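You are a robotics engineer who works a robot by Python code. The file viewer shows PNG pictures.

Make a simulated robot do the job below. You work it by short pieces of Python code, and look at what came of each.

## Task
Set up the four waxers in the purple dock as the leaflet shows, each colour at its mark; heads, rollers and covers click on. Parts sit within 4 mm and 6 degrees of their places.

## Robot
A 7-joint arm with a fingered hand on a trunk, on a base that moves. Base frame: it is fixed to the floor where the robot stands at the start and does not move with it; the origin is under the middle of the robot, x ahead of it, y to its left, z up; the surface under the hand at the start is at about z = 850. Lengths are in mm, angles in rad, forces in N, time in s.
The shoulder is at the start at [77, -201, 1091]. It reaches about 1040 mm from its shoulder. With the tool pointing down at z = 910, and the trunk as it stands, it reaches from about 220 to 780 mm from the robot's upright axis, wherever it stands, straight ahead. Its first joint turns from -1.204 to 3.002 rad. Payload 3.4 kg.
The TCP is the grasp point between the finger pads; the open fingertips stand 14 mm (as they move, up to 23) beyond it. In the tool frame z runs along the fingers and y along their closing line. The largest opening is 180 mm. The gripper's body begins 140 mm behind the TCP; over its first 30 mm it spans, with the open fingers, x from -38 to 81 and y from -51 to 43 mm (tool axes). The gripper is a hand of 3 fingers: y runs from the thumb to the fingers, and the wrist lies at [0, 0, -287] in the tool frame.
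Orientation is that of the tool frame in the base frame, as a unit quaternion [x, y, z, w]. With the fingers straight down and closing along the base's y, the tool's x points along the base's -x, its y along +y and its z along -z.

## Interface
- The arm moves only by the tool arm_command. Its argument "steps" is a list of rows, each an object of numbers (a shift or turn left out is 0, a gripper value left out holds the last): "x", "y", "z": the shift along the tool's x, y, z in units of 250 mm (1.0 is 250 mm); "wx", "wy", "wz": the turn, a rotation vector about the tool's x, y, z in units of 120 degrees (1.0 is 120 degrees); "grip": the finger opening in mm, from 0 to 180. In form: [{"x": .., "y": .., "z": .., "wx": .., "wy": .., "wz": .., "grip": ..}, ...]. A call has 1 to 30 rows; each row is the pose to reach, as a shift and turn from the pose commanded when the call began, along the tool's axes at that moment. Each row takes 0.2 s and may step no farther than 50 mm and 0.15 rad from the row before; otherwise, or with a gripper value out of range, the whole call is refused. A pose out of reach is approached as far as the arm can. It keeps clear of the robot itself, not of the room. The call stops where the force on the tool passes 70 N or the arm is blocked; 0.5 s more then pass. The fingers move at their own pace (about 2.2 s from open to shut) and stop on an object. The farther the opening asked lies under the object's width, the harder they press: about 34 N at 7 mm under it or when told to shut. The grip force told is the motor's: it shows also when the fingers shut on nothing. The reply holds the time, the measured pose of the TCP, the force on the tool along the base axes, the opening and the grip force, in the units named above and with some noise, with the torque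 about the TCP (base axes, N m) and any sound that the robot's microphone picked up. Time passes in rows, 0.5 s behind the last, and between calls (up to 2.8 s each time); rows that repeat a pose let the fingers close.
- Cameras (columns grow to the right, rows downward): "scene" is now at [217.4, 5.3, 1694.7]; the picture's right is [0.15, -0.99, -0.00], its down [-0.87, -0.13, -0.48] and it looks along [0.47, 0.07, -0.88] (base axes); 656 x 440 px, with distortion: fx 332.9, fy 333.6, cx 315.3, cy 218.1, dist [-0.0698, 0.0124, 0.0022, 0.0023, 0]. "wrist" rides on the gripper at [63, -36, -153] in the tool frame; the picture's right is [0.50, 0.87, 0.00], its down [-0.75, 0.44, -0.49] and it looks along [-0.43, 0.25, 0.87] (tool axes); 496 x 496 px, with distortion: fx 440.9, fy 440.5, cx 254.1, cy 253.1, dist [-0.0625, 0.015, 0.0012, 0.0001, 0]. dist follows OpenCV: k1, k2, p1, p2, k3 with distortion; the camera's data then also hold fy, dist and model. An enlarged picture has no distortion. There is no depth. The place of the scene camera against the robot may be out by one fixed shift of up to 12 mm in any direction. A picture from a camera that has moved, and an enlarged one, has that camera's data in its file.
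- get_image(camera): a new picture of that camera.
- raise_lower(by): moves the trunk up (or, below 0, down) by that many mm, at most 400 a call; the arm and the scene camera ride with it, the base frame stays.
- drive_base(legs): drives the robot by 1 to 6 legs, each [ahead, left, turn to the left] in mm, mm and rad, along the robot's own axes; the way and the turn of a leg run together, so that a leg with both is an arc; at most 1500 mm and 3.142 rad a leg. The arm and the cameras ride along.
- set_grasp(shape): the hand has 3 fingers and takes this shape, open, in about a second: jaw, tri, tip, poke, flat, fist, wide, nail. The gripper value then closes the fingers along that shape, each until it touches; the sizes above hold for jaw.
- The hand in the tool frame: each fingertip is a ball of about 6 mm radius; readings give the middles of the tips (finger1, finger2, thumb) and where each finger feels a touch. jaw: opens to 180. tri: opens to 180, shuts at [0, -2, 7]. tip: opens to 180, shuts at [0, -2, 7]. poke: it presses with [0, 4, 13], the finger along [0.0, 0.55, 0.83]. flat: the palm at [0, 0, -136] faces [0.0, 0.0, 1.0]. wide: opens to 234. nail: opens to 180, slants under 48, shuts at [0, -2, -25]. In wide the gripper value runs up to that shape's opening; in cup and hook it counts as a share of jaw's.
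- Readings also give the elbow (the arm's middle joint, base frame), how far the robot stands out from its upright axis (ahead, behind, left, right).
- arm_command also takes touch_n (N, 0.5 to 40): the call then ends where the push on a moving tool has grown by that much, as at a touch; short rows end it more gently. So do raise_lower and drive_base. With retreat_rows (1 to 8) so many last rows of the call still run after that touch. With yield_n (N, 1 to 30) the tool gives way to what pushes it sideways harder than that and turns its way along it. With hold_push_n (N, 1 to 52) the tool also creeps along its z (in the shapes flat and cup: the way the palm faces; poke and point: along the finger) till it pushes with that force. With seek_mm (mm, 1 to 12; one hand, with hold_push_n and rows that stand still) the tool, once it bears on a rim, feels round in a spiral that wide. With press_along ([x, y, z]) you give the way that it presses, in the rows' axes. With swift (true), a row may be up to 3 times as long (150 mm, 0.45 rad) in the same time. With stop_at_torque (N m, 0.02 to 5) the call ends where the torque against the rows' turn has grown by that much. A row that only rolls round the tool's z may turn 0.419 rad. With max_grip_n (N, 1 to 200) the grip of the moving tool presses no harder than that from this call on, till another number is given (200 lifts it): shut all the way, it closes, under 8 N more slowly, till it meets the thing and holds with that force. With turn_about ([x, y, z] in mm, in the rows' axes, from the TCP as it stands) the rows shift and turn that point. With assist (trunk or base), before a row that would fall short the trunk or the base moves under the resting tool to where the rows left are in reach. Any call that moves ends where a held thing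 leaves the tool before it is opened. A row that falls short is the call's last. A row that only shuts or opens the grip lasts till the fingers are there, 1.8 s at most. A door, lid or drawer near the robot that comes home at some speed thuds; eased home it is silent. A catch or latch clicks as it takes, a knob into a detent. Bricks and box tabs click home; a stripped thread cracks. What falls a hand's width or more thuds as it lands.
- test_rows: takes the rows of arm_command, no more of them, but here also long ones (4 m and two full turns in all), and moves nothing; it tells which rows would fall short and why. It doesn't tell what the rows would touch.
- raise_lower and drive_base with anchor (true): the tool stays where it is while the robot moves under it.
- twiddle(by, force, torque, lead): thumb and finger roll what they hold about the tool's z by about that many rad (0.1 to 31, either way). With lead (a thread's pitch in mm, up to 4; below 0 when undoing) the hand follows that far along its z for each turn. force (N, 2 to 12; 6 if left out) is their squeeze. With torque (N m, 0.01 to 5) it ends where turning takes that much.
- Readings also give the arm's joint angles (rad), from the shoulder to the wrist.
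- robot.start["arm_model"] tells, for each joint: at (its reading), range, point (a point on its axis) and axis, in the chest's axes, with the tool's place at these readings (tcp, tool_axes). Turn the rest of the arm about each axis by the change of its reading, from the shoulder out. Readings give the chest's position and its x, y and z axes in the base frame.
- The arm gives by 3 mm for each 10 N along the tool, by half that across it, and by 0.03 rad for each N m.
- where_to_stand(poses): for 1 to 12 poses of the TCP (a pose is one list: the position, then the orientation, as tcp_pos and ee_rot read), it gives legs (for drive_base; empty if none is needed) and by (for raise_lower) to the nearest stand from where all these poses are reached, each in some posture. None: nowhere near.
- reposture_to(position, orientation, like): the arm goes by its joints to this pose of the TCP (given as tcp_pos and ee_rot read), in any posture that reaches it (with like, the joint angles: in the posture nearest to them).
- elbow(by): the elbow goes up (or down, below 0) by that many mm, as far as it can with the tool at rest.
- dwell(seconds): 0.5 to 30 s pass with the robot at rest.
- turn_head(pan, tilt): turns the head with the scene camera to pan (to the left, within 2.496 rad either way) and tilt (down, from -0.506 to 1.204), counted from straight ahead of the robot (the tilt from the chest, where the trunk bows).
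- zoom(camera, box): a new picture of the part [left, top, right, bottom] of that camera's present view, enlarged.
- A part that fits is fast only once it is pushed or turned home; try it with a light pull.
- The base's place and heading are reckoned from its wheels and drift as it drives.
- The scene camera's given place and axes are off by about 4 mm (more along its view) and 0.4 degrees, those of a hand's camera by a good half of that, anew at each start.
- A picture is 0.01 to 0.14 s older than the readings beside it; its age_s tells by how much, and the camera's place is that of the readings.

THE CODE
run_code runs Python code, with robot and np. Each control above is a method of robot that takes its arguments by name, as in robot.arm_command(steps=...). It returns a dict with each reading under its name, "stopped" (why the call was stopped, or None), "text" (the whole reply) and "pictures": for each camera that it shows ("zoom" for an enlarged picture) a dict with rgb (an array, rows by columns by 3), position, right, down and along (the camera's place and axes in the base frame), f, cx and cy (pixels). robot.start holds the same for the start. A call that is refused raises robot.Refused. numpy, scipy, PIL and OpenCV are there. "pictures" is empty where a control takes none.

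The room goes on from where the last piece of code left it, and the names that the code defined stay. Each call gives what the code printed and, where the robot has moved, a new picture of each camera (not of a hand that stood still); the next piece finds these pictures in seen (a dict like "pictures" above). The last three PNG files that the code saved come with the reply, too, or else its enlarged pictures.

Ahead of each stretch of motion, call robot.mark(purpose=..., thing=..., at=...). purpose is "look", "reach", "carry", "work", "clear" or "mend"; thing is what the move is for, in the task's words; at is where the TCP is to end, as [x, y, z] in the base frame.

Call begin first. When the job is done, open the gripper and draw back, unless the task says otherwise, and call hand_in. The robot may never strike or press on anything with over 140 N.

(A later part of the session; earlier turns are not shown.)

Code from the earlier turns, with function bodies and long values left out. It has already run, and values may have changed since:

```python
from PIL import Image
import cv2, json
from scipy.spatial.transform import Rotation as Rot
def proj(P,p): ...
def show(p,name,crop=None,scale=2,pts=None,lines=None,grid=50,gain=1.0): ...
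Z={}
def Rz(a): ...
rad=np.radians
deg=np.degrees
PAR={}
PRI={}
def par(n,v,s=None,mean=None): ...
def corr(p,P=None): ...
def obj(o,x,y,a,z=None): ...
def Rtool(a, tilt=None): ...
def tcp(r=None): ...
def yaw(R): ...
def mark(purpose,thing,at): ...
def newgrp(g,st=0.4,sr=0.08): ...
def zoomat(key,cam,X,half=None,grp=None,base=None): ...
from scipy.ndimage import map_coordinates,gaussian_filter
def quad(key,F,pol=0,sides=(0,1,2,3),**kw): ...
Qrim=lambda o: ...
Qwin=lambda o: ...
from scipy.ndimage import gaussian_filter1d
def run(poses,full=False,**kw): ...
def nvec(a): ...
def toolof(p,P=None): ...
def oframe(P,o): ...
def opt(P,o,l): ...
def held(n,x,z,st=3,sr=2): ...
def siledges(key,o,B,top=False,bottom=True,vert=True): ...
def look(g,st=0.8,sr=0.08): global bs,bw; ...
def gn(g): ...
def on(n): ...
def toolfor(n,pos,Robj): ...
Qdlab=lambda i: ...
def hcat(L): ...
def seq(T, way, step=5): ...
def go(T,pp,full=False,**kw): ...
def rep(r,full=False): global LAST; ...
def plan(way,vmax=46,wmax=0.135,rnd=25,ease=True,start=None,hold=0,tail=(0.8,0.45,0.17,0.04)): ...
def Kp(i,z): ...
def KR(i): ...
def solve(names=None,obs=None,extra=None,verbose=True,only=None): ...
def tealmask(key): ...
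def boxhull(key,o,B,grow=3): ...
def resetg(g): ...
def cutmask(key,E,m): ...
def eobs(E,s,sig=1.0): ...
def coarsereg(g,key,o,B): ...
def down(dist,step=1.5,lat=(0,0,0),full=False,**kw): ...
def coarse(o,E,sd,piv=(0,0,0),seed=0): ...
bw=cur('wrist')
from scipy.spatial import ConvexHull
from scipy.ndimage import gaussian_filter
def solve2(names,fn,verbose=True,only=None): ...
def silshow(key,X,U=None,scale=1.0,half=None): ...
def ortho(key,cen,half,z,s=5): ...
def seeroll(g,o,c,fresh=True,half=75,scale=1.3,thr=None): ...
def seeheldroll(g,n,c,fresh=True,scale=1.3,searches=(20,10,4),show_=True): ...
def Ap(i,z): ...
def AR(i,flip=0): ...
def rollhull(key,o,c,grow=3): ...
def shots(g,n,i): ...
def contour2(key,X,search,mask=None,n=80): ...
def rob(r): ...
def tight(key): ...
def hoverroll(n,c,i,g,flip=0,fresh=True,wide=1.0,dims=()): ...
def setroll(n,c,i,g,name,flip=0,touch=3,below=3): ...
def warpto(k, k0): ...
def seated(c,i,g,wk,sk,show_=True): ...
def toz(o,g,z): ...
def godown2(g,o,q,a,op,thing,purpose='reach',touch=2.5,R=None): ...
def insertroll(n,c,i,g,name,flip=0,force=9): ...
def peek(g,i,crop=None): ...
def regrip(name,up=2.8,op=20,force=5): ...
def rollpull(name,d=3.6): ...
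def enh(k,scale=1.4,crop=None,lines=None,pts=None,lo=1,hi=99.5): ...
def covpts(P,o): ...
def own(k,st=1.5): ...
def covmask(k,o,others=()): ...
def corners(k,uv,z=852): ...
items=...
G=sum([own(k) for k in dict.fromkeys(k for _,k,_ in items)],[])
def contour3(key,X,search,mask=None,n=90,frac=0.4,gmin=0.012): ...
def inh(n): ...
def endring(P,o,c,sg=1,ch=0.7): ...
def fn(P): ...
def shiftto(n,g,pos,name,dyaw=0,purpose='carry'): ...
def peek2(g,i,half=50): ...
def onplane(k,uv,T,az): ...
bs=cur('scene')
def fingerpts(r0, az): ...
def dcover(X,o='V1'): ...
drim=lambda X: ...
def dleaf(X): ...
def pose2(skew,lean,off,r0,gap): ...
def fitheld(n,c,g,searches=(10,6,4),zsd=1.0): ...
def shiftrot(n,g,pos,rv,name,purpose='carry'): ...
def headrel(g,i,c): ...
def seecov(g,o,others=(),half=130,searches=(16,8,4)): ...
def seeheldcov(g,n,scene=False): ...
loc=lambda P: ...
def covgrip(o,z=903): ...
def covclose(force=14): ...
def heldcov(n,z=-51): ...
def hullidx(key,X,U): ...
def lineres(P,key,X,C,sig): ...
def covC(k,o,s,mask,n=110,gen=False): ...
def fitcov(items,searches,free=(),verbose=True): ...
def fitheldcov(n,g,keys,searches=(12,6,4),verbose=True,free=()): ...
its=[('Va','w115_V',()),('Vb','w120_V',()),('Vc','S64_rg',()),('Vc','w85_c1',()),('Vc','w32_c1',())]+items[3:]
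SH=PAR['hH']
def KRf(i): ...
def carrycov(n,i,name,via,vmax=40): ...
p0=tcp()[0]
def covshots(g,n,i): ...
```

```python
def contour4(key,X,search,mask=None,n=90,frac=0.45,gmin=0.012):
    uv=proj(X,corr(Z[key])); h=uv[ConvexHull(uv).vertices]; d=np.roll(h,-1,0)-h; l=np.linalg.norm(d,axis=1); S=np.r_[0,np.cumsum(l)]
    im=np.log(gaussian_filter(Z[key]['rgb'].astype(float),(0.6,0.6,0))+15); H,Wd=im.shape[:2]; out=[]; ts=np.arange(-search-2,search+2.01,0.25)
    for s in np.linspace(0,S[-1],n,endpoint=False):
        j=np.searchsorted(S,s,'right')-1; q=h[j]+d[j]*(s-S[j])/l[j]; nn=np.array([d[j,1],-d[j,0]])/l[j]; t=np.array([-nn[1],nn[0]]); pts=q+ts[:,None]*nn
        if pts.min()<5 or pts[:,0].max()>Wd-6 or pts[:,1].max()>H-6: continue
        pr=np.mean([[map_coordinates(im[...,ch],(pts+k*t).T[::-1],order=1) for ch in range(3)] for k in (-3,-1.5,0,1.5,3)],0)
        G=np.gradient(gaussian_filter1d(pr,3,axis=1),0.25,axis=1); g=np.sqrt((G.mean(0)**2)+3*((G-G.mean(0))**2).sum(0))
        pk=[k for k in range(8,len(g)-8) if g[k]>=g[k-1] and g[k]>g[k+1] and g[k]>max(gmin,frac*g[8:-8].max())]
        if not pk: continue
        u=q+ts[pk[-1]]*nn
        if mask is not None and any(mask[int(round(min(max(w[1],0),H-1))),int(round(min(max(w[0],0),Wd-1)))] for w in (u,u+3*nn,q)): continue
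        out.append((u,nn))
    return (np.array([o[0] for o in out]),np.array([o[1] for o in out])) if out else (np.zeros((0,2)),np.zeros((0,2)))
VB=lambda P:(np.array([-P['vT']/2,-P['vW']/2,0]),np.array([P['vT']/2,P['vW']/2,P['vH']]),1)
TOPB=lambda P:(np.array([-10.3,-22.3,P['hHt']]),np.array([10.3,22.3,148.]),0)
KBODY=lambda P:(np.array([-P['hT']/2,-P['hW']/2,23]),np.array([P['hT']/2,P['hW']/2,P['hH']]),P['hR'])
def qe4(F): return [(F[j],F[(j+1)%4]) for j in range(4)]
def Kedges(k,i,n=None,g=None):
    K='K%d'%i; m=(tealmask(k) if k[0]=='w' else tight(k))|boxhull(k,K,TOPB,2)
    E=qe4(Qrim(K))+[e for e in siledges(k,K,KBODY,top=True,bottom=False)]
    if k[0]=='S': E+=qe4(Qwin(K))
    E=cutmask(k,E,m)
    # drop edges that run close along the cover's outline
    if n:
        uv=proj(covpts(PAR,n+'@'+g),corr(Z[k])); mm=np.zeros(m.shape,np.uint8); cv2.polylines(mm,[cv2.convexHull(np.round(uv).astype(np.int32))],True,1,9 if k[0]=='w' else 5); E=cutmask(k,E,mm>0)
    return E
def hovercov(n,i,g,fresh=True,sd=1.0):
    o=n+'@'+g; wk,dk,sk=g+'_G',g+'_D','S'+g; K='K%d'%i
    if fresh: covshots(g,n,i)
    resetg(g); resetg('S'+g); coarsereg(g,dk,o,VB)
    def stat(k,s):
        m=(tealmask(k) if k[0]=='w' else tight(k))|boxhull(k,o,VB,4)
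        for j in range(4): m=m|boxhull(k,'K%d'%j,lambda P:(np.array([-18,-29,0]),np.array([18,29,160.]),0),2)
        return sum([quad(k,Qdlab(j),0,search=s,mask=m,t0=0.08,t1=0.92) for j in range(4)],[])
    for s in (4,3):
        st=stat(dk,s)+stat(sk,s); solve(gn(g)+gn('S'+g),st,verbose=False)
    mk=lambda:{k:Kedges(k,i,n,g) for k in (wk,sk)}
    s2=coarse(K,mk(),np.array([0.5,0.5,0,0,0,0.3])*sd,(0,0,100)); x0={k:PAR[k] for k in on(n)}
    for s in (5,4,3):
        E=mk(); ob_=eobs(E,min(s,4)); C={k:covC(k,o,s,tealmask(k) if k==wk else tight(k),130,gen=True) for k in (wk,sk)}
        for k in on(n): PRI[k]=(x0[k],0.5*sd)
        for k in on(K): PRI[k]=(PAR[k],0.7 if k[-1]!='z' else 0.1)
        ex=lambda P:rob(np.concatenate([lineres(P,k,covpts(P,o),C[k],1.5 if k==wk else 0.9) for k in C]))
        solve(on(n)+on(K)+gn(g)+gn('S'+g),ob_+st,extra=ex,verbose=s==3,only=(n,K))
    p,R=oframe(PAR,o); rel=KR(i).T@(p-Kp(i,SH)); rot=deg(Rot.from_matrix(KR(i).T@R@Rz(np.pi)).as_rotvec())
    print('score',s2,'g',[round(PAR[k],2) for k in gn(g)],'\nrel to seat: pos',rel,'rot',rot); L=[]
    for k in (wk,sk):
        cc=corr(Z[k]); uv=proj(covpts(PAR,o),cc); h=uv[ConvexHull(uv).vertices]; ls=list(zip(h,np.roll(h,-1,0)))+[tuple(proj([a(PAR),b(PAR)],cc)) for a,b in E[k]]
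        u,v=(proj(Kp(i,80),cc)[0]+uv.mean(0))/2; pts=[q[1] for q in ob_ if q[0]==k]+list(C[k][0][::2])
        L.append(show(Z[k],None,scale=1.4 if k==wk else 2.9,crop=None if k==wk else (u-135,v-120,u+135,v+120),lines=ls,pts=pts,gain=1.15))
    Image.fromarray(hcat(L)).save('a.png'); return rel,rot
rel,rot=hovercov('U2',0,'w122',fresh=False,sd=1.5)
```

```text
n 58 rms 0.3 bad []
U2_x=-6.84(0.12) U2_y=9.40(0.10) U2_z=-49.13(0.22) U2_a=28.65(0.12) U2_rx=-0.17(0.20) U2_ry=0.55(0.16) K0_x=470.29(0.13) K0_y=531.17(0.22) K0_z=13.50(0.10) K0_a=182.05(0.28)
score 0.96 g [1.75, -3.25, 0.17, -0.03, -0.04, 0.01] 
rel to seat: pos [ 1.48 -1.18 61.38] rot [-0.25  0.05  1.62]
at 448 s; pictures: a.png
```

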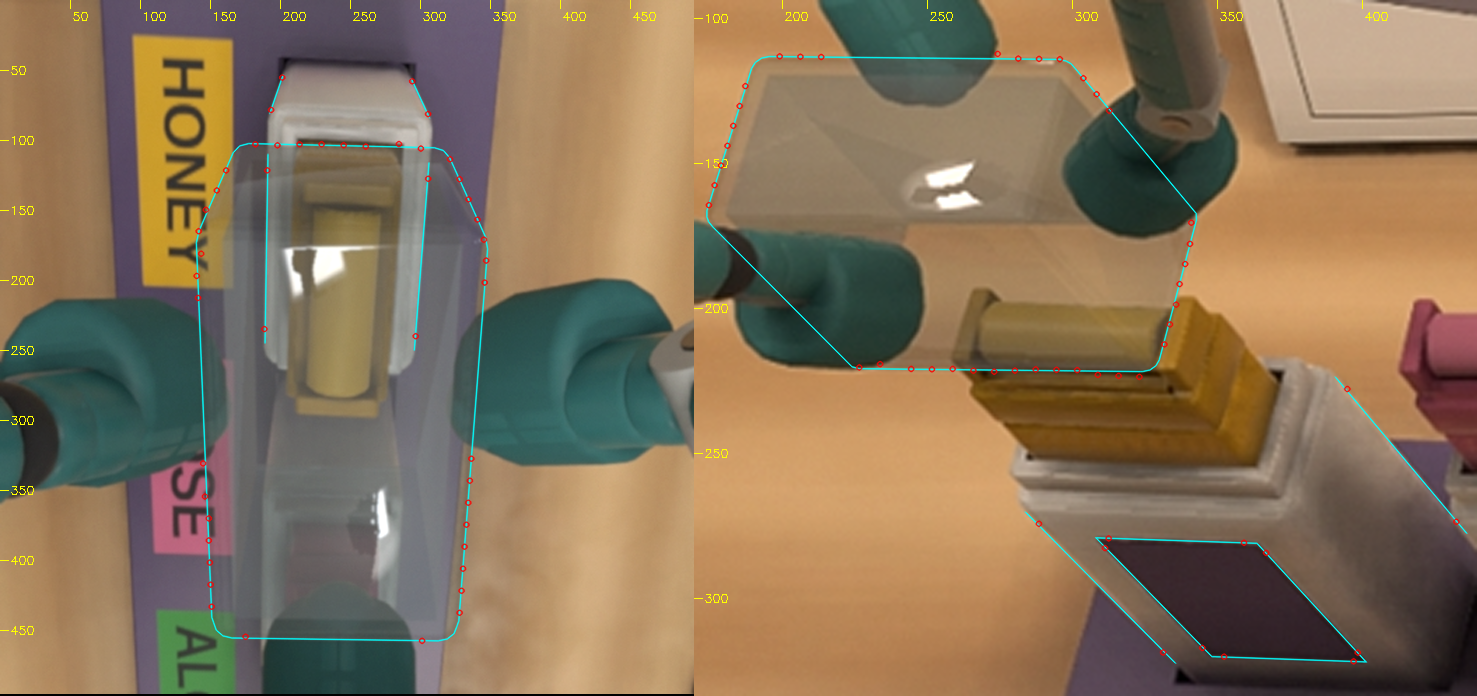

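```python
def lowercov(n,i,g,name,h=11.5):
    T=toolof(Z[g]); a,Ra=toolfor(n,Kp(i,SH+h),KRf(i)); h0=(oframe(PAR,n+'@'+g)[0]-Kp(i,SH))[2]; mark('carry',name,a-[0,0,h])
    pp=seq(T,[(a+[0,0,h0-h-10],Ra,4),(a+[0,0,5],Ra,5),(a,Ra,2.5)]); return go(T,pp+[pp[-1]],touch_n=4)
r=lowercov('U2',0,'w122','first clear cover onto the honey waxer')
rel,rot=hovercov('U2',0,'w123')
```

```text
t 451.4 p [ 469.1  522.1 1029. ] yaw 333.34 lean [ 0.62 -0.56] F [0.4, 0.3, -0.9] T [-0.01, 0.01, -0.01] grip 39.8 13.7 stop  {'touch': [[19.5, 8.0, 5.4], [-15.9, 9.0, 6.6], [1.5, -21.9, 6.6]]}
   tips [[21.4, 11.1, 6.4], [-18.8, 10.2, 5.7], [0.9, -24.7, 5.9]] q [ 1.46  0.38 -1.25  0.71 -1.87  1.67 -1.33]
   err [-1.03  0.95  0.43]
cam-derived tcp [ 469.93  522.24 1028.87] yaw 333.32 lean [ 0.48 -0.42] minus reading [ 0.83  0.14 -0.13]
n 52 rms 0.33 bad []
U2_x=-7.08(0.13) U2_y=9.34(0.10) U2_z=-48.99(0.20) U2_a=28.73(0.11) U2_rx=-0.26(0.19) U2_ry=0.60(0.16) K0_x=470.22(0.13) K0_y=531.09(0.21) K0_z=13.53(0.10) K0_a=182.03(0.26)
score 0.87 g [2.11, -1.81, -0.74, -0.03, -0.01, 0.07] 
rel to seat: pos [-0.23 -0.4  11.12] rot [ 0.41 -0.17  0.09]
at 451 s; pictures: scene, wrist, a.png
```

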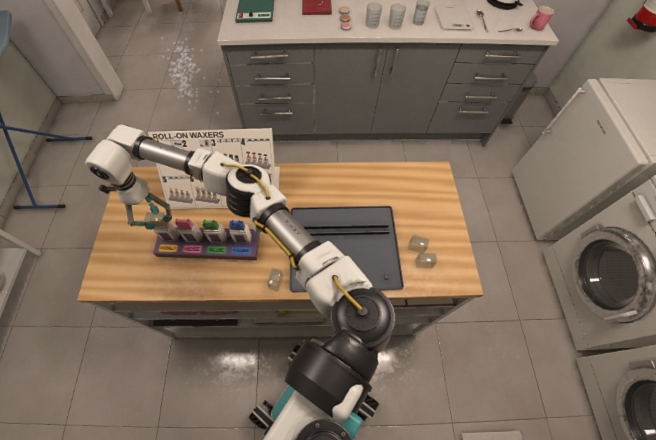

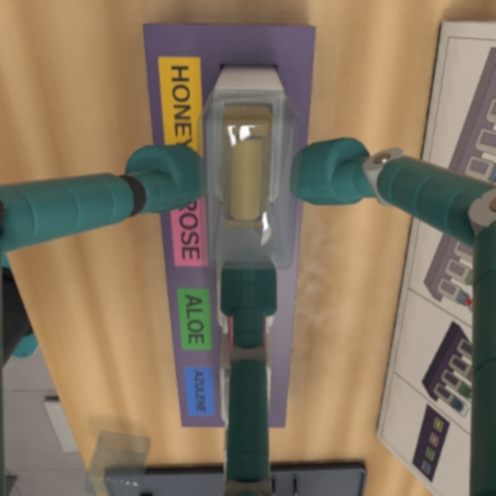

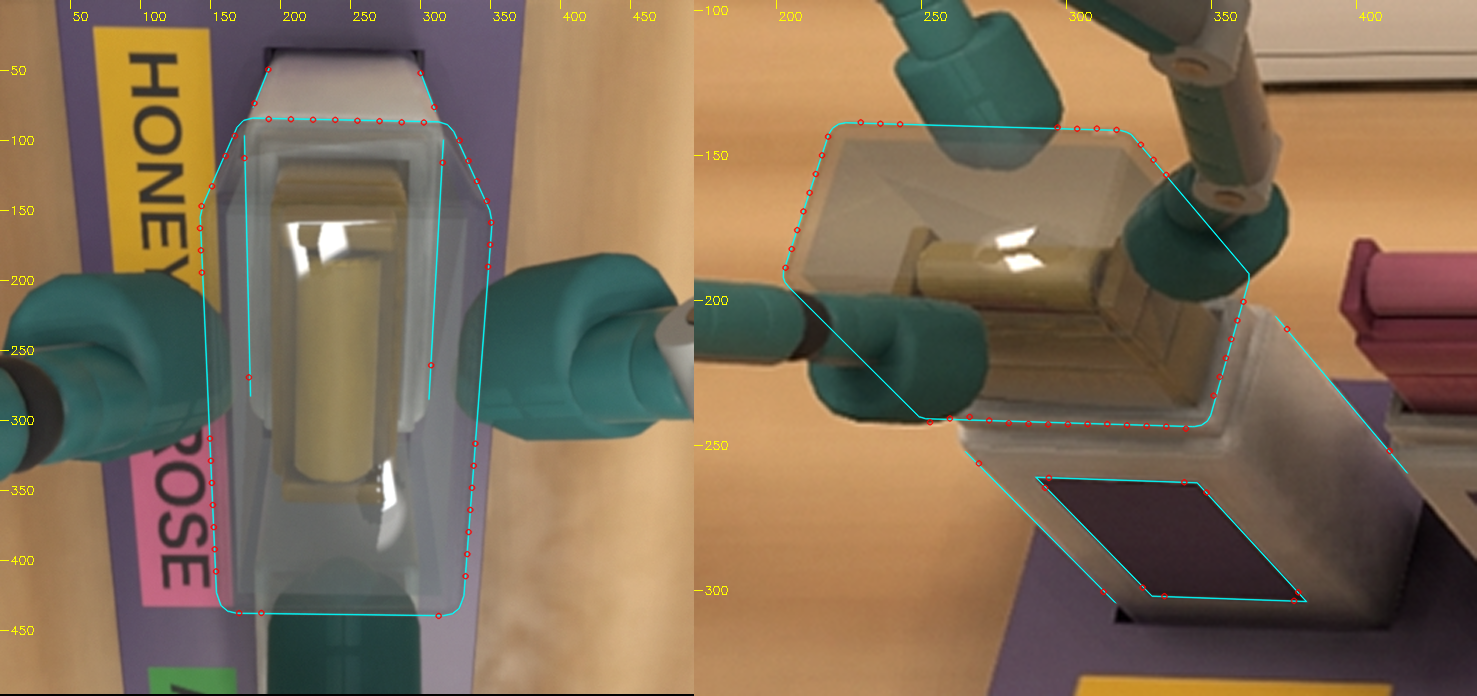

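```python
def setcov(n,i,g,name,force=19):
    T=toolof(Z[g]); p=oframe(PAR,n+'@'+g)[0]; h=(p-Kp(i,SH))[2]; d=Kp(i,SH+h)-p; mark('carry',name,T[0]+d-[0,0,h])
    r=go(T,seq(T,[(T[0]+d-[0,0,1],None,1),(T[0]+d-[0,0,h-5],None,1.7)]),touch_n=3)
    if r['stopped']: return r
    mark('work','click the '+name,tcp()[0]-[0,0,5])
    return down(15,step=1.4,touch_n=force)
r=setcov('U2',0,'w123','first clear cover onto the honey waxer')
rel,rot=hovercov('U2',0,'w124')
```

```text
t 452.9 p [ 469.3  521.6 1022.7] yaw 333.34 lean [ 0.62 -0.56] F [-0.2, -0.2, 0.1] T [-0.01, -0.03, 0.0] grip 40.1 14.0 stop  {'touch': [[19.8, 8.4, 6.3], [-16.9, 9.2, 6.3], [1.6, -22.4, 6.3]]}
   tips [[21.4, 11.1, 6.4], [-19.0, 10.7, 5.9], [0.9, -24.7, 5.9]] q [ 1.45  0.39 -1.25  0.71 -1.87  1.66 -1.33]
   err [ 0.42 -0.1  -0.18]
t 455.4 p [ 469.4  521.6 1018. ] yaw 333.34 lean [ 0.59 -0.31] F [-0.4, -1.8, 17.4] T [0.05, 0.02, 0.01] grip 41.1 13.6 stop  {'touch': [[18.8, 8.3, 6.1], [-16.0, 7.9, 6.1], [2.3, -22.3, 6.0]], 'heard': 'snap'}
   tips [[21.4, 11.1, 6.4], [-19.8, 10.1, 5.9], [0.9, -24.7, 5.9]] q [ 1.44  0.38 -1.25  0.69 -1.87  1.64 -1.34]
   err [ 0.1  0.  10.3]
cam-derived tcp [ 470.65  522.64 1018.45] yaw 333.37 lean [ 0.5  -0.08] minus reading [1.25 1.04 0.45]
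n 52 rms 0.35 bad []
U2_x=-7.59(0.14) U2_y=8.69(0.10) U2_z=-47.63(0.20) U2_a=28.71(0.11) U2_rx=-0.74(0.19) U2_ry=1.12(0.17) K0_x=470.02(0.12) K0_y=531.14(0.21) K0_z=13.57(0.10) K0_a=182.00(0.25)
score 0.83 g [1.02, -2.72, -1.58, -0.01, 0.03, 0.01] 
rel to seat: pos [0.92 0.14 1.22] rot [ 0.22 -0.87  0.09]
at 455 s; pictures: scene, wrist, a.png
```

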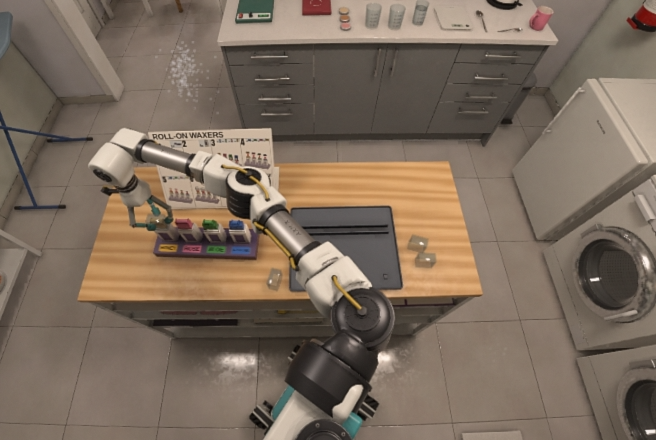

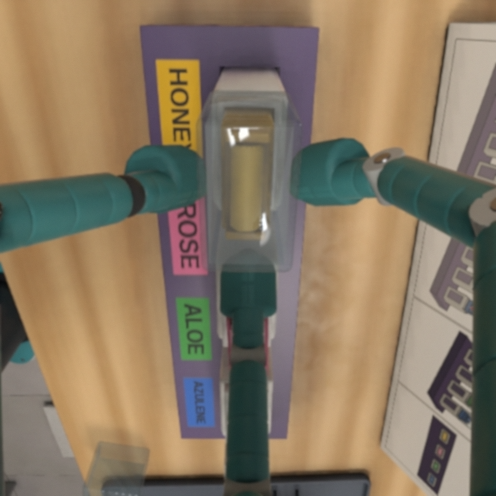

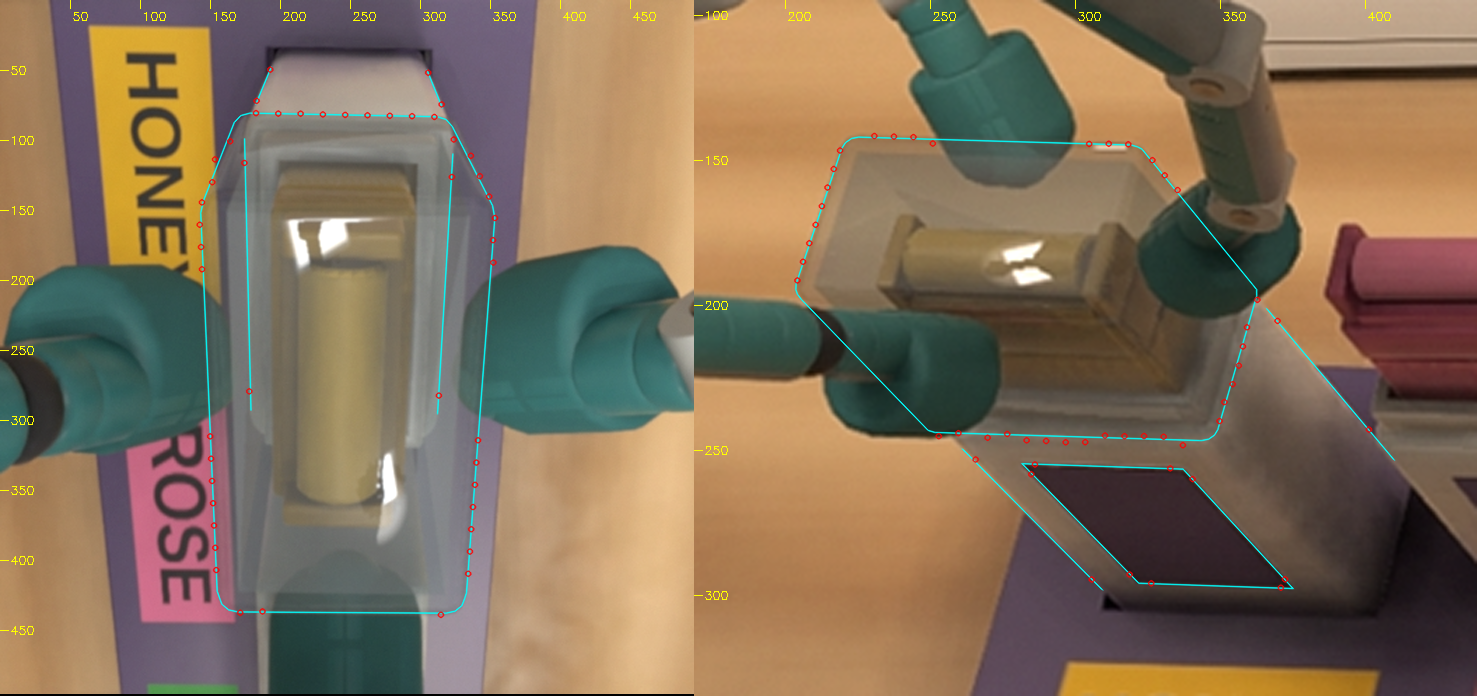

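```python
def covpull(name,d):
    mark('work','light pull on the '+name,tcp()[0]+[0,0,3])
    return rep(robot.arm_command(steps=[{'z':-s/250} for s in (d*0.3,d*0.6,d-2.5,d-1,d,d,d)]))
r=covpull('first clear cover',13.8)
rel,rot=hovercov('U2',0,'w125')
```

```text
t 456.9 p [ 469.6  522.2 1020.8] yaw 333.44 lean [ 0.4  -0.43] F [0.2, 0.0, -3.1] T [-0.01, 0.01, 0.0] grip 39.5 13.6 stop  {'mean force': [-0.44, 0.27, -2.74], 'touch': [[20.1, 6.5, 6.4], [-15.6, 8.3, 6.0], [2.1, -23.4, 6.6]]}
   tips [[21.1, 10.3, 6.0], [-18.6, 9.7, 6.1], [0.1, -26.0, 6.3]] q [ 1.45  0.39 -1.25  0.71 -1.87  1.66 -1.33]
cam-derived tcp [ 469.12  521.9  1020.45] yaw 333.34 lean [ 0.5 -0.4] minus reading [-0.48 -0.3  -0.35]
n 52 rms 0.67 bad []
U2_x=-7.81(0.12) U2_y=9.39(0.10) U2_z=-48.77(0.21) U2_a=29.01(0.11) U2_rx=-0.48(0.18) U2_ry=0.19(0.16) K0_x=470.34(0.13) K0_y=531.00(0.22) K0_z=13.67(0.10) K0_a=182.47(0.27)
score 0.78 g [2.93, -2.46, -0.99, -0.02, 0.07, 0.06] 
rel to seat: pos [0.81 0.02 2.5 ] rot [ 0.75  0.02 -0.07]
at 457 s; pictures: scene, wrist, a.png
```

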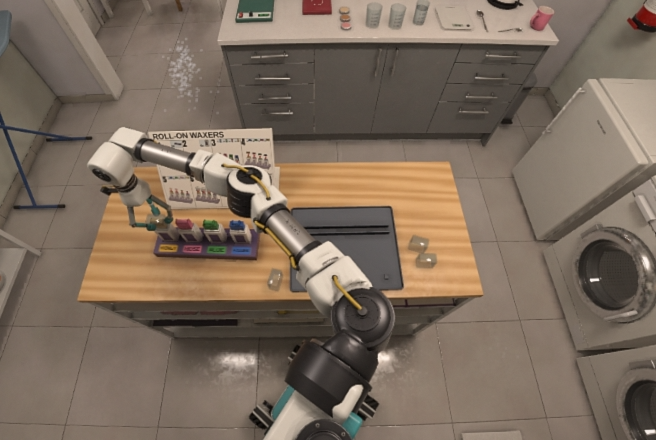

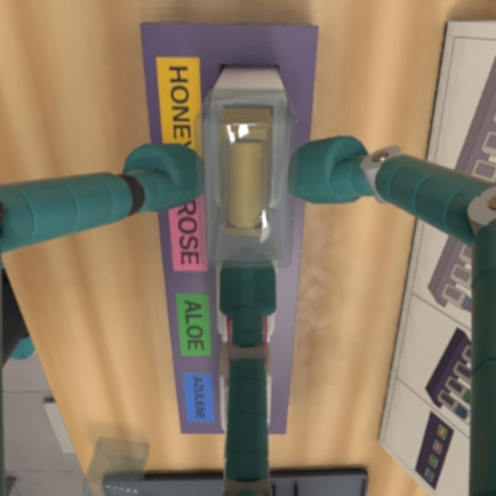

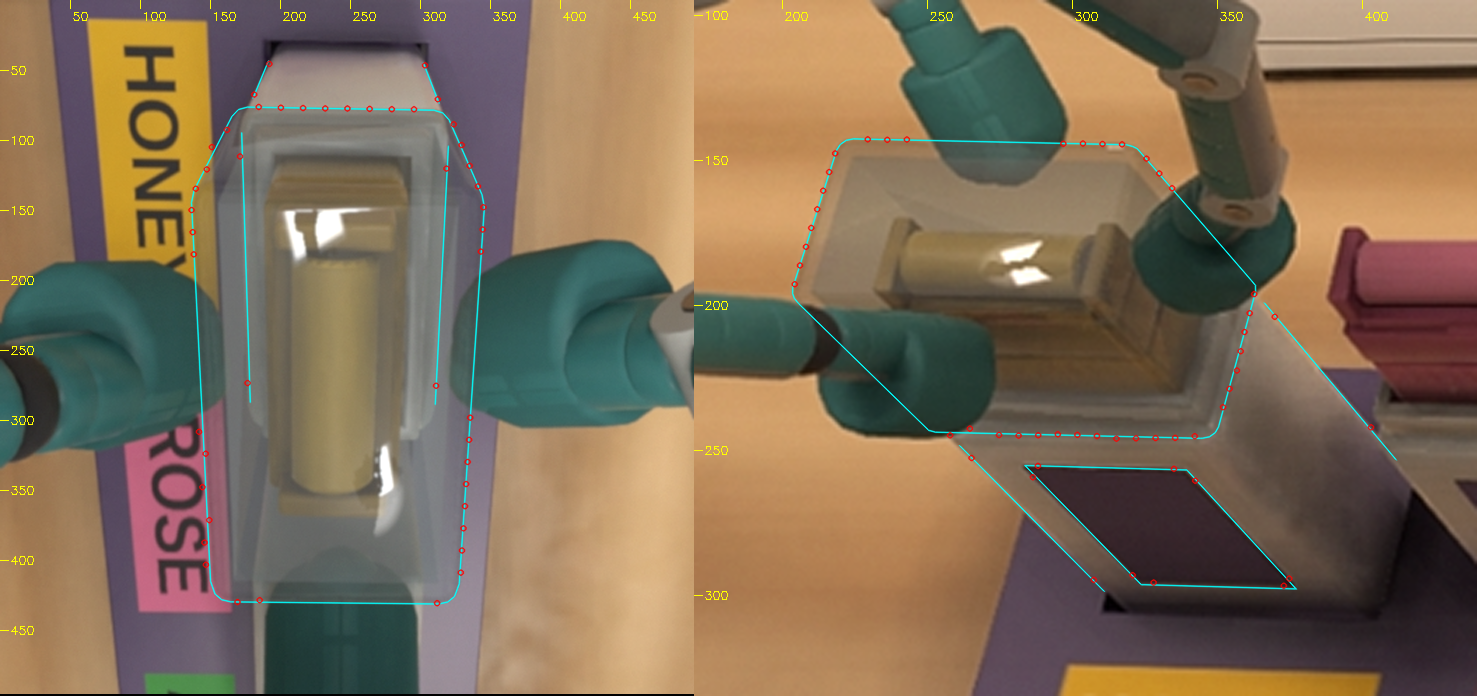

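```python
def covrelease(name):
    mark('clear',name,tcp()[0]+[0,0,40]); return rep(robot.arm_command(steps=[{'z':1.6/250},{'z':1.6/250,'grip':50},{'z':1.6/250,'grip':50},{'z':1.6/250,'grip':50}]))
r=covrelease('the first clear cover')
PAR['V3_a']=346.5; PAR['V4_a']=360.8
p0,R0=tcp(); q,yw=covgrip('V3'); mark('reach','second clear cover',q)
pp=plan([(p0+[0,0,42],None,52),((490,250,1072),328,52),((505,-200,1030),319,52),((q[0],q[1],985),yw,52),((q[0],q[1],945),yw,52)],rnd=40)
print(len(pp)); r=run(pp)
seecov('w126','V3',others=('V4',))
newgrp('S126',1.5,0.1); show(zoomat('S126_K01','scene',(Kp(0,120)+Kp(1,120))/2,None,'S126',bs),'b.png',crop=(100,100,656,440),scale=2,gain=1.2)
```

```text
t 458.7 p [ 469.4  521.9 1020.6] yaw 333.44 lean [ 0.4  -0.43] F [0.0, 0.0, -0.5] T [-0.01, -0.02, 0.01] grip 49.7 0.1 stop  {'mean force': [0.13, -0.09, -0.48]}
   tips [[26.8, 14.5, 7.8], [-26.8, 14.5, 8.0], [0.4, -30.6, 6.8]] q [ 1.45  0.39 -1.25  0.71 -1.87  1.66 -1.33]
24
t 464.6 p [ 506.2 -344.2  943.6] yaw 316.05 lean [0.27 0.24] F [-0.2, -0.4, 0.8] T [-0.02, -0.01, 0.01] grip 51.4 0.0 stop  
   tips [[28.2, 17.2, 7.7], [-27.5, 16.0, 7.1], [0.3, -31.7, 7.3]] q [ 1.28  2.51 -1.88  1.82 -1.44  1.04 -2.09]
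   err [-2.62  0.23 -1.4 ] [ 0.24 -0.27 -0.45]
cam-derived tcp [ 505.74 -343.88  942.79] yaw 316.17 lean [0.28 0.43] minus reading [-0.46  0.32 -0.81]
n 99 rms 0.15 V3_x=509.61(0.04) V3_y=-334.09(0.06) V3_a=346.60(0.13)
at 465 s; pictures: scene, wrist, a.png, b.png
```

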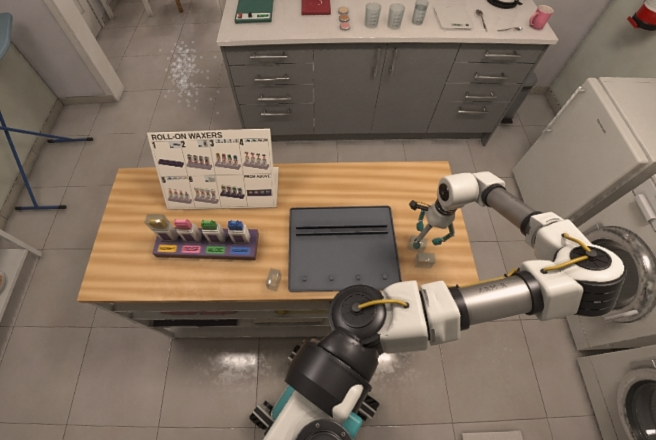

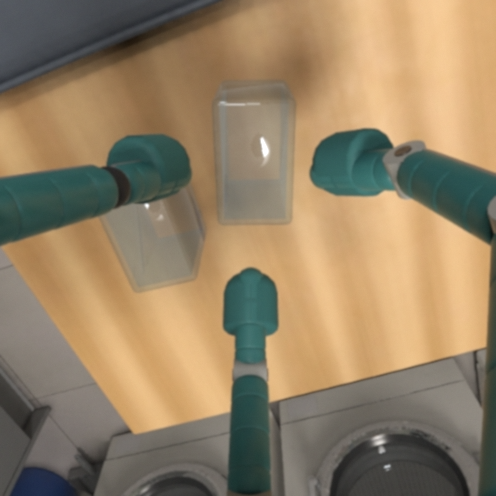

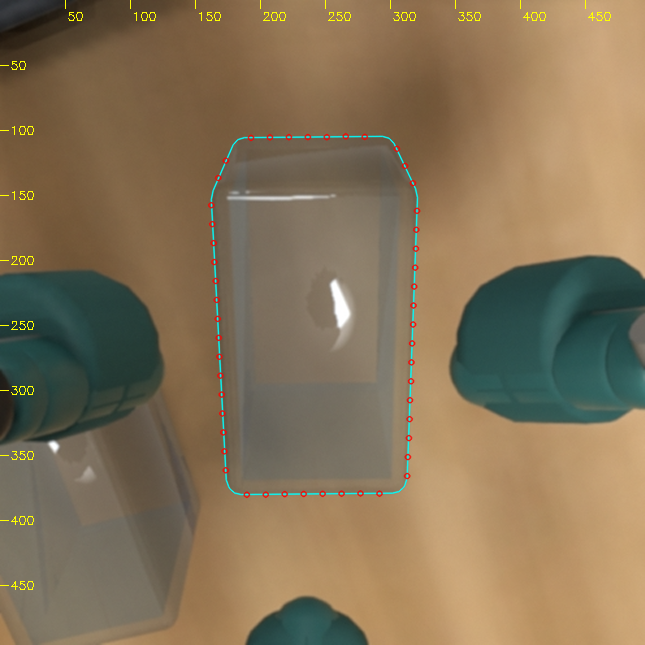

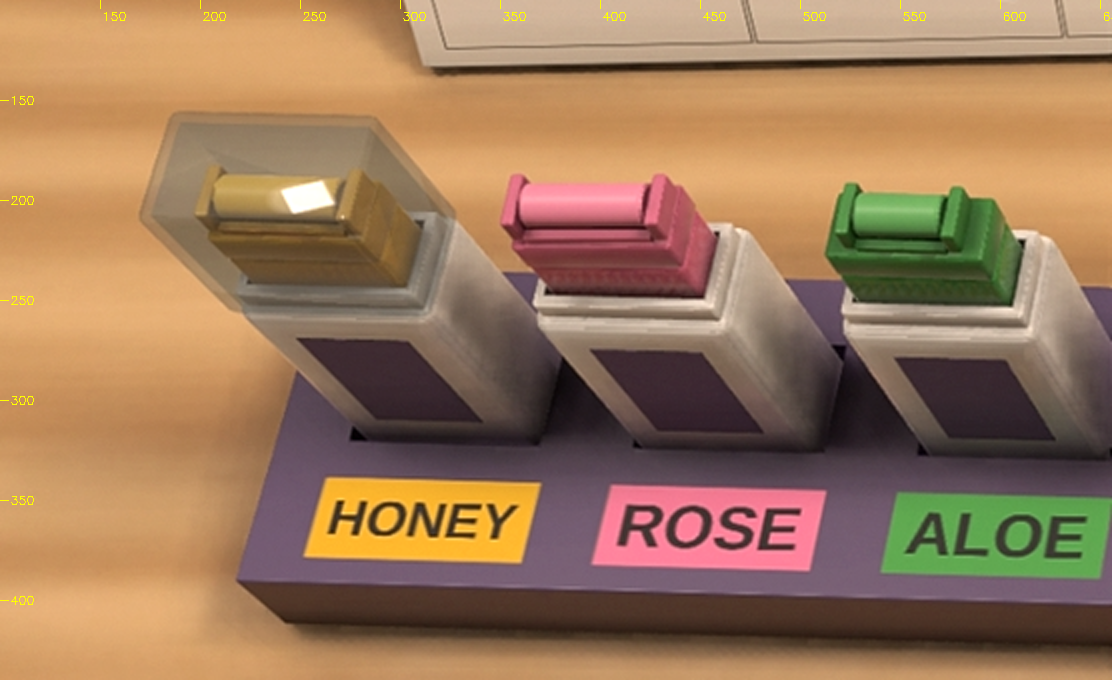

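```python
def takecov(g,o,n,g2,name):
    T=toolof(Z[g]); q,yw=covgrip(o); q=q+0.6*nvec(PAR[o+'_a']-90); Rn=Rtool(yw); mark('reach',name,q)
    pp=seq(T,[(np.r_[q[:2],T[0][2]-15],Rn,5,52),(q+[0,0,4],Rn,5,52),(q,Rn,2,52)])
    r=go(T,pp,touch_n=2.5)
    if r['stopped']: return r
    r=covclose(); heldcov(n,-49.5); PAR[n+'_x']-=1.2; PAR[n+'_y']+=2; PRI[n+'_z']=(-50,1); seeheldcov(g2,n,scene=True); inh(n); return r
r=takecov('w126','V3','U3','w127','second clear cover')
```

```text
t 467.2 p [ 509.6 -343.4  903.1] yaw 316.67 lean [ 0.2  -0.17] F [-0.2, 0.6, -0.3] T [0.0, -0.01, 0.0] grip 51.4 0.1 stop  
   tips [[28.2, 17.2, 7.7], [-27.5, 16.0, 7.1], [0.3, -31.7, 7.3]] q [ 1.31  2.45 -1.97  1.78 -1.48  0.97 -2.07]
   err [ 1.53 -0.62 -0.71]
t 468.9 p [ 509.6 -343.3  903.1] yaw 316.67 lean [ 0.2  -0.17] F [-0.5, -0.7, 0.2] T [0.0, 0.01, -0.03] grip 42.0 14.2 stop  {'mean force': [0.06, -0.21, -0.15], 'touch': [[19.2, 9.1, 5.9], [-15.8, 9.1, 5.6], [2.1, -20.7, 6.0]]}
   tips [[21.5, 12.1, 6.3], [-19.0, 11.0, 5.8], [1.0, -24.6, 6.3]] q [ 1.31  2.45 -1.97  1.78 -1.48  0.96 -2.07]
cam-derived tcp [ 508.39 -342.36  903.79] yaw 316.69 lean [ 0.18 -0.03] minus reading [-1.21  0.94  0.69]
n 159 rms 0.46 U3_x=-6.32(0.12) U3_y=8.57(0.08) U3_z=-49.89(0.19) U3_a=29.75(0.09) U3_rx=-1.08(0.12) U3_ry=0.32(0.15) gSw127_tx=-0.43(0.60) gSw127_ty=2.91(0.36) gSw127_tz=0.98(1.25)
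along, across, z [ 10.58   1.19 -49.89] turn -0.24902547429139688 pitch -1.0753817553094844 0.3222091813660993
at 469 s; pictures: scene, wrist, a.png
```

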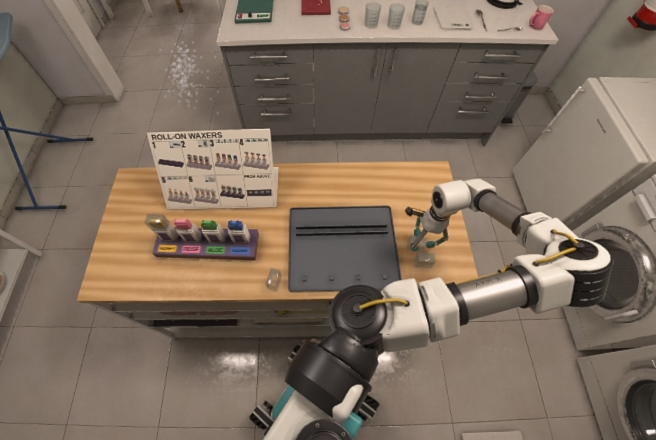

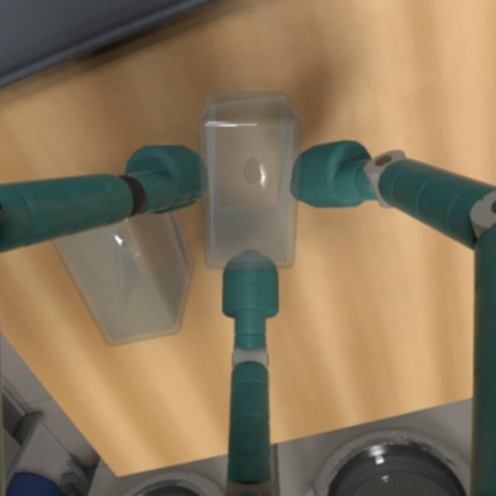

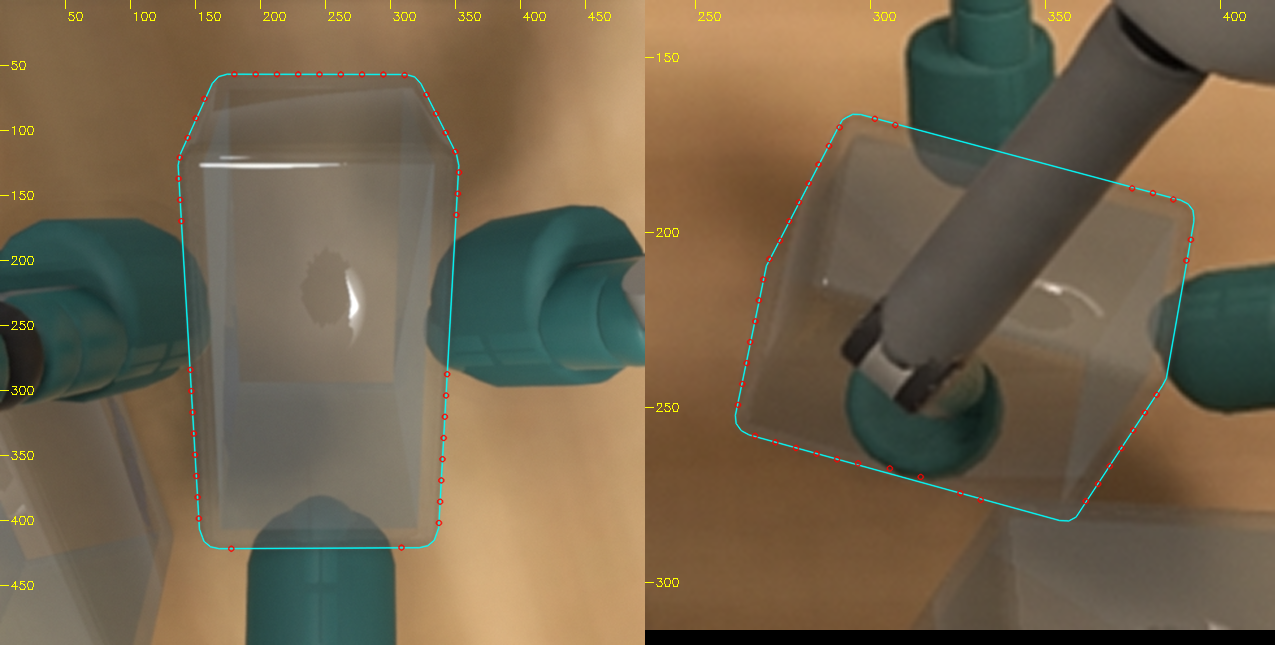

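```python
p0=tcp()[0]
r=carrycov('U3',1,'second clear cover onto the rose waxer',[(p0+[2,5,85],None),((500,-100,1070),324),((485,220,1097),332)])
if not r['stopped']: rel,rot=hovercov('U3',1,'w128',sd=1.5)
```

```text
[ 472.72  437.23 1078.2 ] 333.3609381970481
26
t 475.2 p [ 470.6  437.9 1076.6] yaw 333.50 lean [0.67 1.09] F [1.1, 0.0, -0.2] T [0.01, -0.04, -0.02] grip 40.9 14.0 stop  {'touch': [[18.7, 9.6, 6.0], [-16.9, 8.8, 6.2], [1.8, -22.2, 6.0]]}
   tips [[21.5, 12.1, 6.3], [-19.0, 11.0, 5.8], [1.0, -24.6, 6.3]] q [ 1.42  0.66 -1.17  1.17 -1.82  1.78 -1.17]
   err [-2.12  0.67 -1.6 ] [0.27 0.09 0.14]
cam-derived tcp [ 471.53  437.08 1075.34] yaw 333.41 lean [0.4  1.12] minus reading [ 0.93 -0.82 -1.26]
n 68 rms 0.29 bad []
U3_x=-6.75(0.13) U3_y=9.62(0.10) U3_z=-49.55(0.23) U3_a=30.20(0.12) U3_rx=-0.69(0.19) U3_ry=-0.10(0.16) K1_x=473.47(0.12) K1_y=446.11(0.19) K1_z=13.53(0.10) K1_a=182.58(0.28)
score 0.96 g [1.53, -1.56, 0.01, 0.02, -0.04, 0.01] 
rel to seat: pos [ 1.55 -2.16 58.04] rot [-0.47  0.23  1.04]
at 475 s; pictures: scene, wrist, a.png
```

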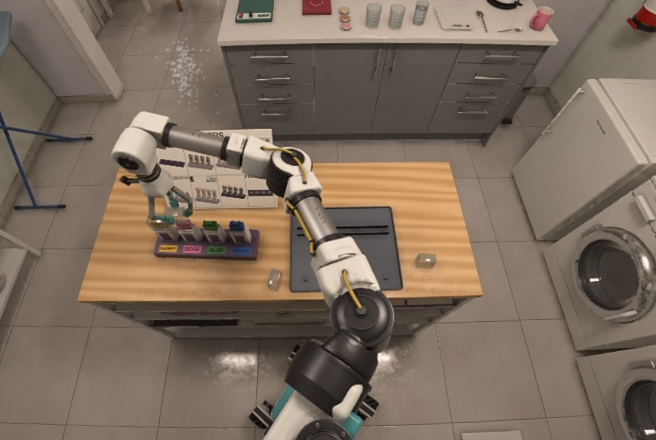

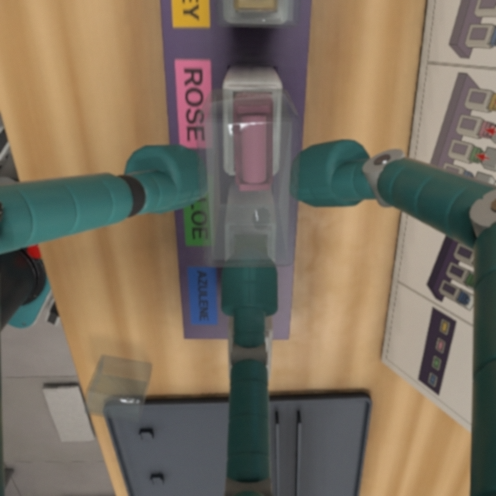

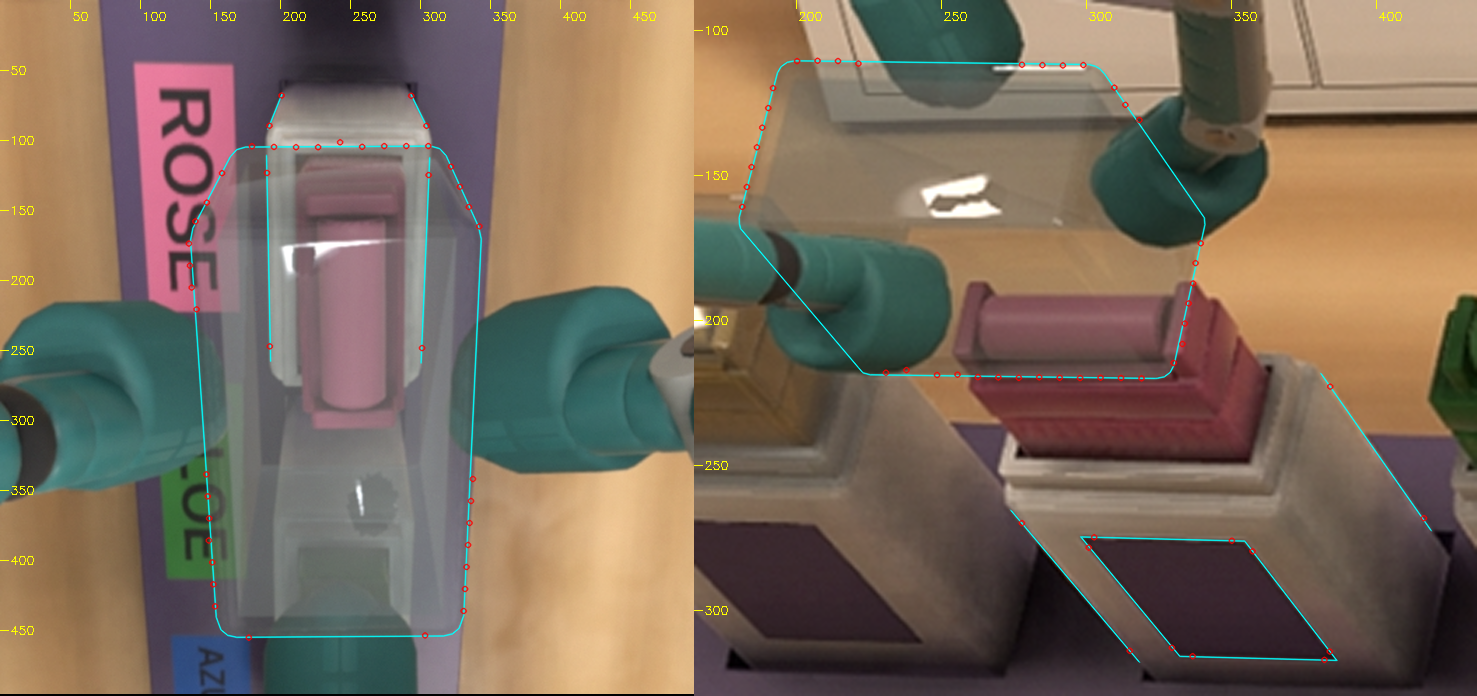

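```python
def finishcov(n,i,g,g2,g3,name):
    global r,rel,rot
    r=lowercov(n,i,g,name)
    if r['stopped']: return
    rel,rot=hovercov(n,i,g2)
    if np.abs(rel[:2]).max()<1.6 and np.abs(rot).max()<1.5:
        z0=tcp()[0][2]; r=setcov(n,i,g2,name); rel,rot=hovercov(n,i,g3)
finishcov('U3',1,'w128','w129','w130','second clear cover onto the rose waxer')
```

```text
t 478.1 p [ 473.   435.7 1029.8] yaw 332.52 lean [ 0.41 -0.02] F [-0.3, -0.1, -1.0] T [-0.04, -0.02, 0.0] grip 40.4 13.7 stop  {'touch': [[19.4, 8.0, 6.5], [-15.3, 7.0, 5.7], [2.4, -21.9, 6.3]]}
   tips [[20.0, 10.9, 5.5], [-18.6, 9.6, 6.8], [1.0, -24.6, 6.3]] q [ 1.36  0.66 -1.19  1.15 -1.84  1.72 -1.16]
   err [ 0.79 -0.5  -0.36]
cam-derived tcp [ 472.37  438.03 1030.07] yaw 332.51 lean [0.35 0.2 ] minus reading [-0.63  2.33  0.27]
n 62 rms 0.32 bad []
U3_x=-7.05(0.12) U3_y=9.46(0.10) U3_z=-49.61(0.20) U3_a=29.88(0.12) U3_rx=-0.57(0.18) U3_ry=-0.16(0.15) K1_x=473.42(0.12) K1_y=446.08(0.18) K1_z=13.56(0.10) K1_a=182.54(0.26)
score 0.84 g [2.41, -4.73, -0.47, -0.03, -0.01, -0.0] 
rel to seat: pos [ 0.23  1.06 12.06] rot [ 0.42  0.23 -0.16]
t 479.6 p [ 472.2  436.6 1024.6] yaw 332.52 lean [ 0.41 -0.02] F [-0.2, -0.4, 0.2] T [0.0, 0.02, 0.01] grip 40.4 13.8 stop  {'touch': [[19.4, 7.9, 5.9], [-15.6, 7.0, 5.8], [1.7, -21.7, 6.4]]}
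   tips [[20.0, 10.9, 5.5], [-18.6, 9.6, 6.8], [1.0, -24.6, 6.3]] q [ 1.36  0.65 -1.2   1.15 -1.84  1.71 -1.17]
   err [-0.98 -0.17  1.86]
t 482.8 p [ 473.3  436.4 1019.1] yaw 332.67 lean [0.37 0.49] F [-0.5, -1.8, 5.8] T [0.0, -0.04, 0.03] grip 41.9 14.6 stop stopped in row 11: the force on the tool changed by as much as was asked; the commanded pose now lies on the r {'touch': [[18.0, 10.5, 6.3], [-16.2, 9.2, 6.5], [1.9, -20.5, 4.6]], 'heard': 'snap'}
   tips [[20.2, 12.0, 6.9], [-18.6, 11.3, 4.5], [0.1, -23.6, 5.2]] q [ 1.35  0.66 -1.2   1.15 -1.84  1.69 -1.17]
   err [ 1.1 -0.2  9.5]
cam-derived tcp [ 472.46  436.51 1019.33] yaw 332.51 lean [0.31 0.71] minus reading [-0.84  0.11  0.23]
n 60 rms 0.41 bad []
U3_x=-7.61(0.14) U3_y=8.36(0.11) U3_z=-49.07(0.20) U3_a=29.89(0.11) U3_rx=-2.05(0.18) U3_ry=1.55(0.17) K1_x=473.69(0.11) K1_y=446.22(0.18) K1_z=13.58(0.10) K1_a=182.58(0.25)
score 0.82 g [2.3, -2.13, -1.13, -0.0, 0.01, 0.02] 
rel to seat: pos [1.59 0.24 1.24] rot [ 0.3  -2.04 -0.14]
at 483 s; pictures: scene, wrist, a.png
```

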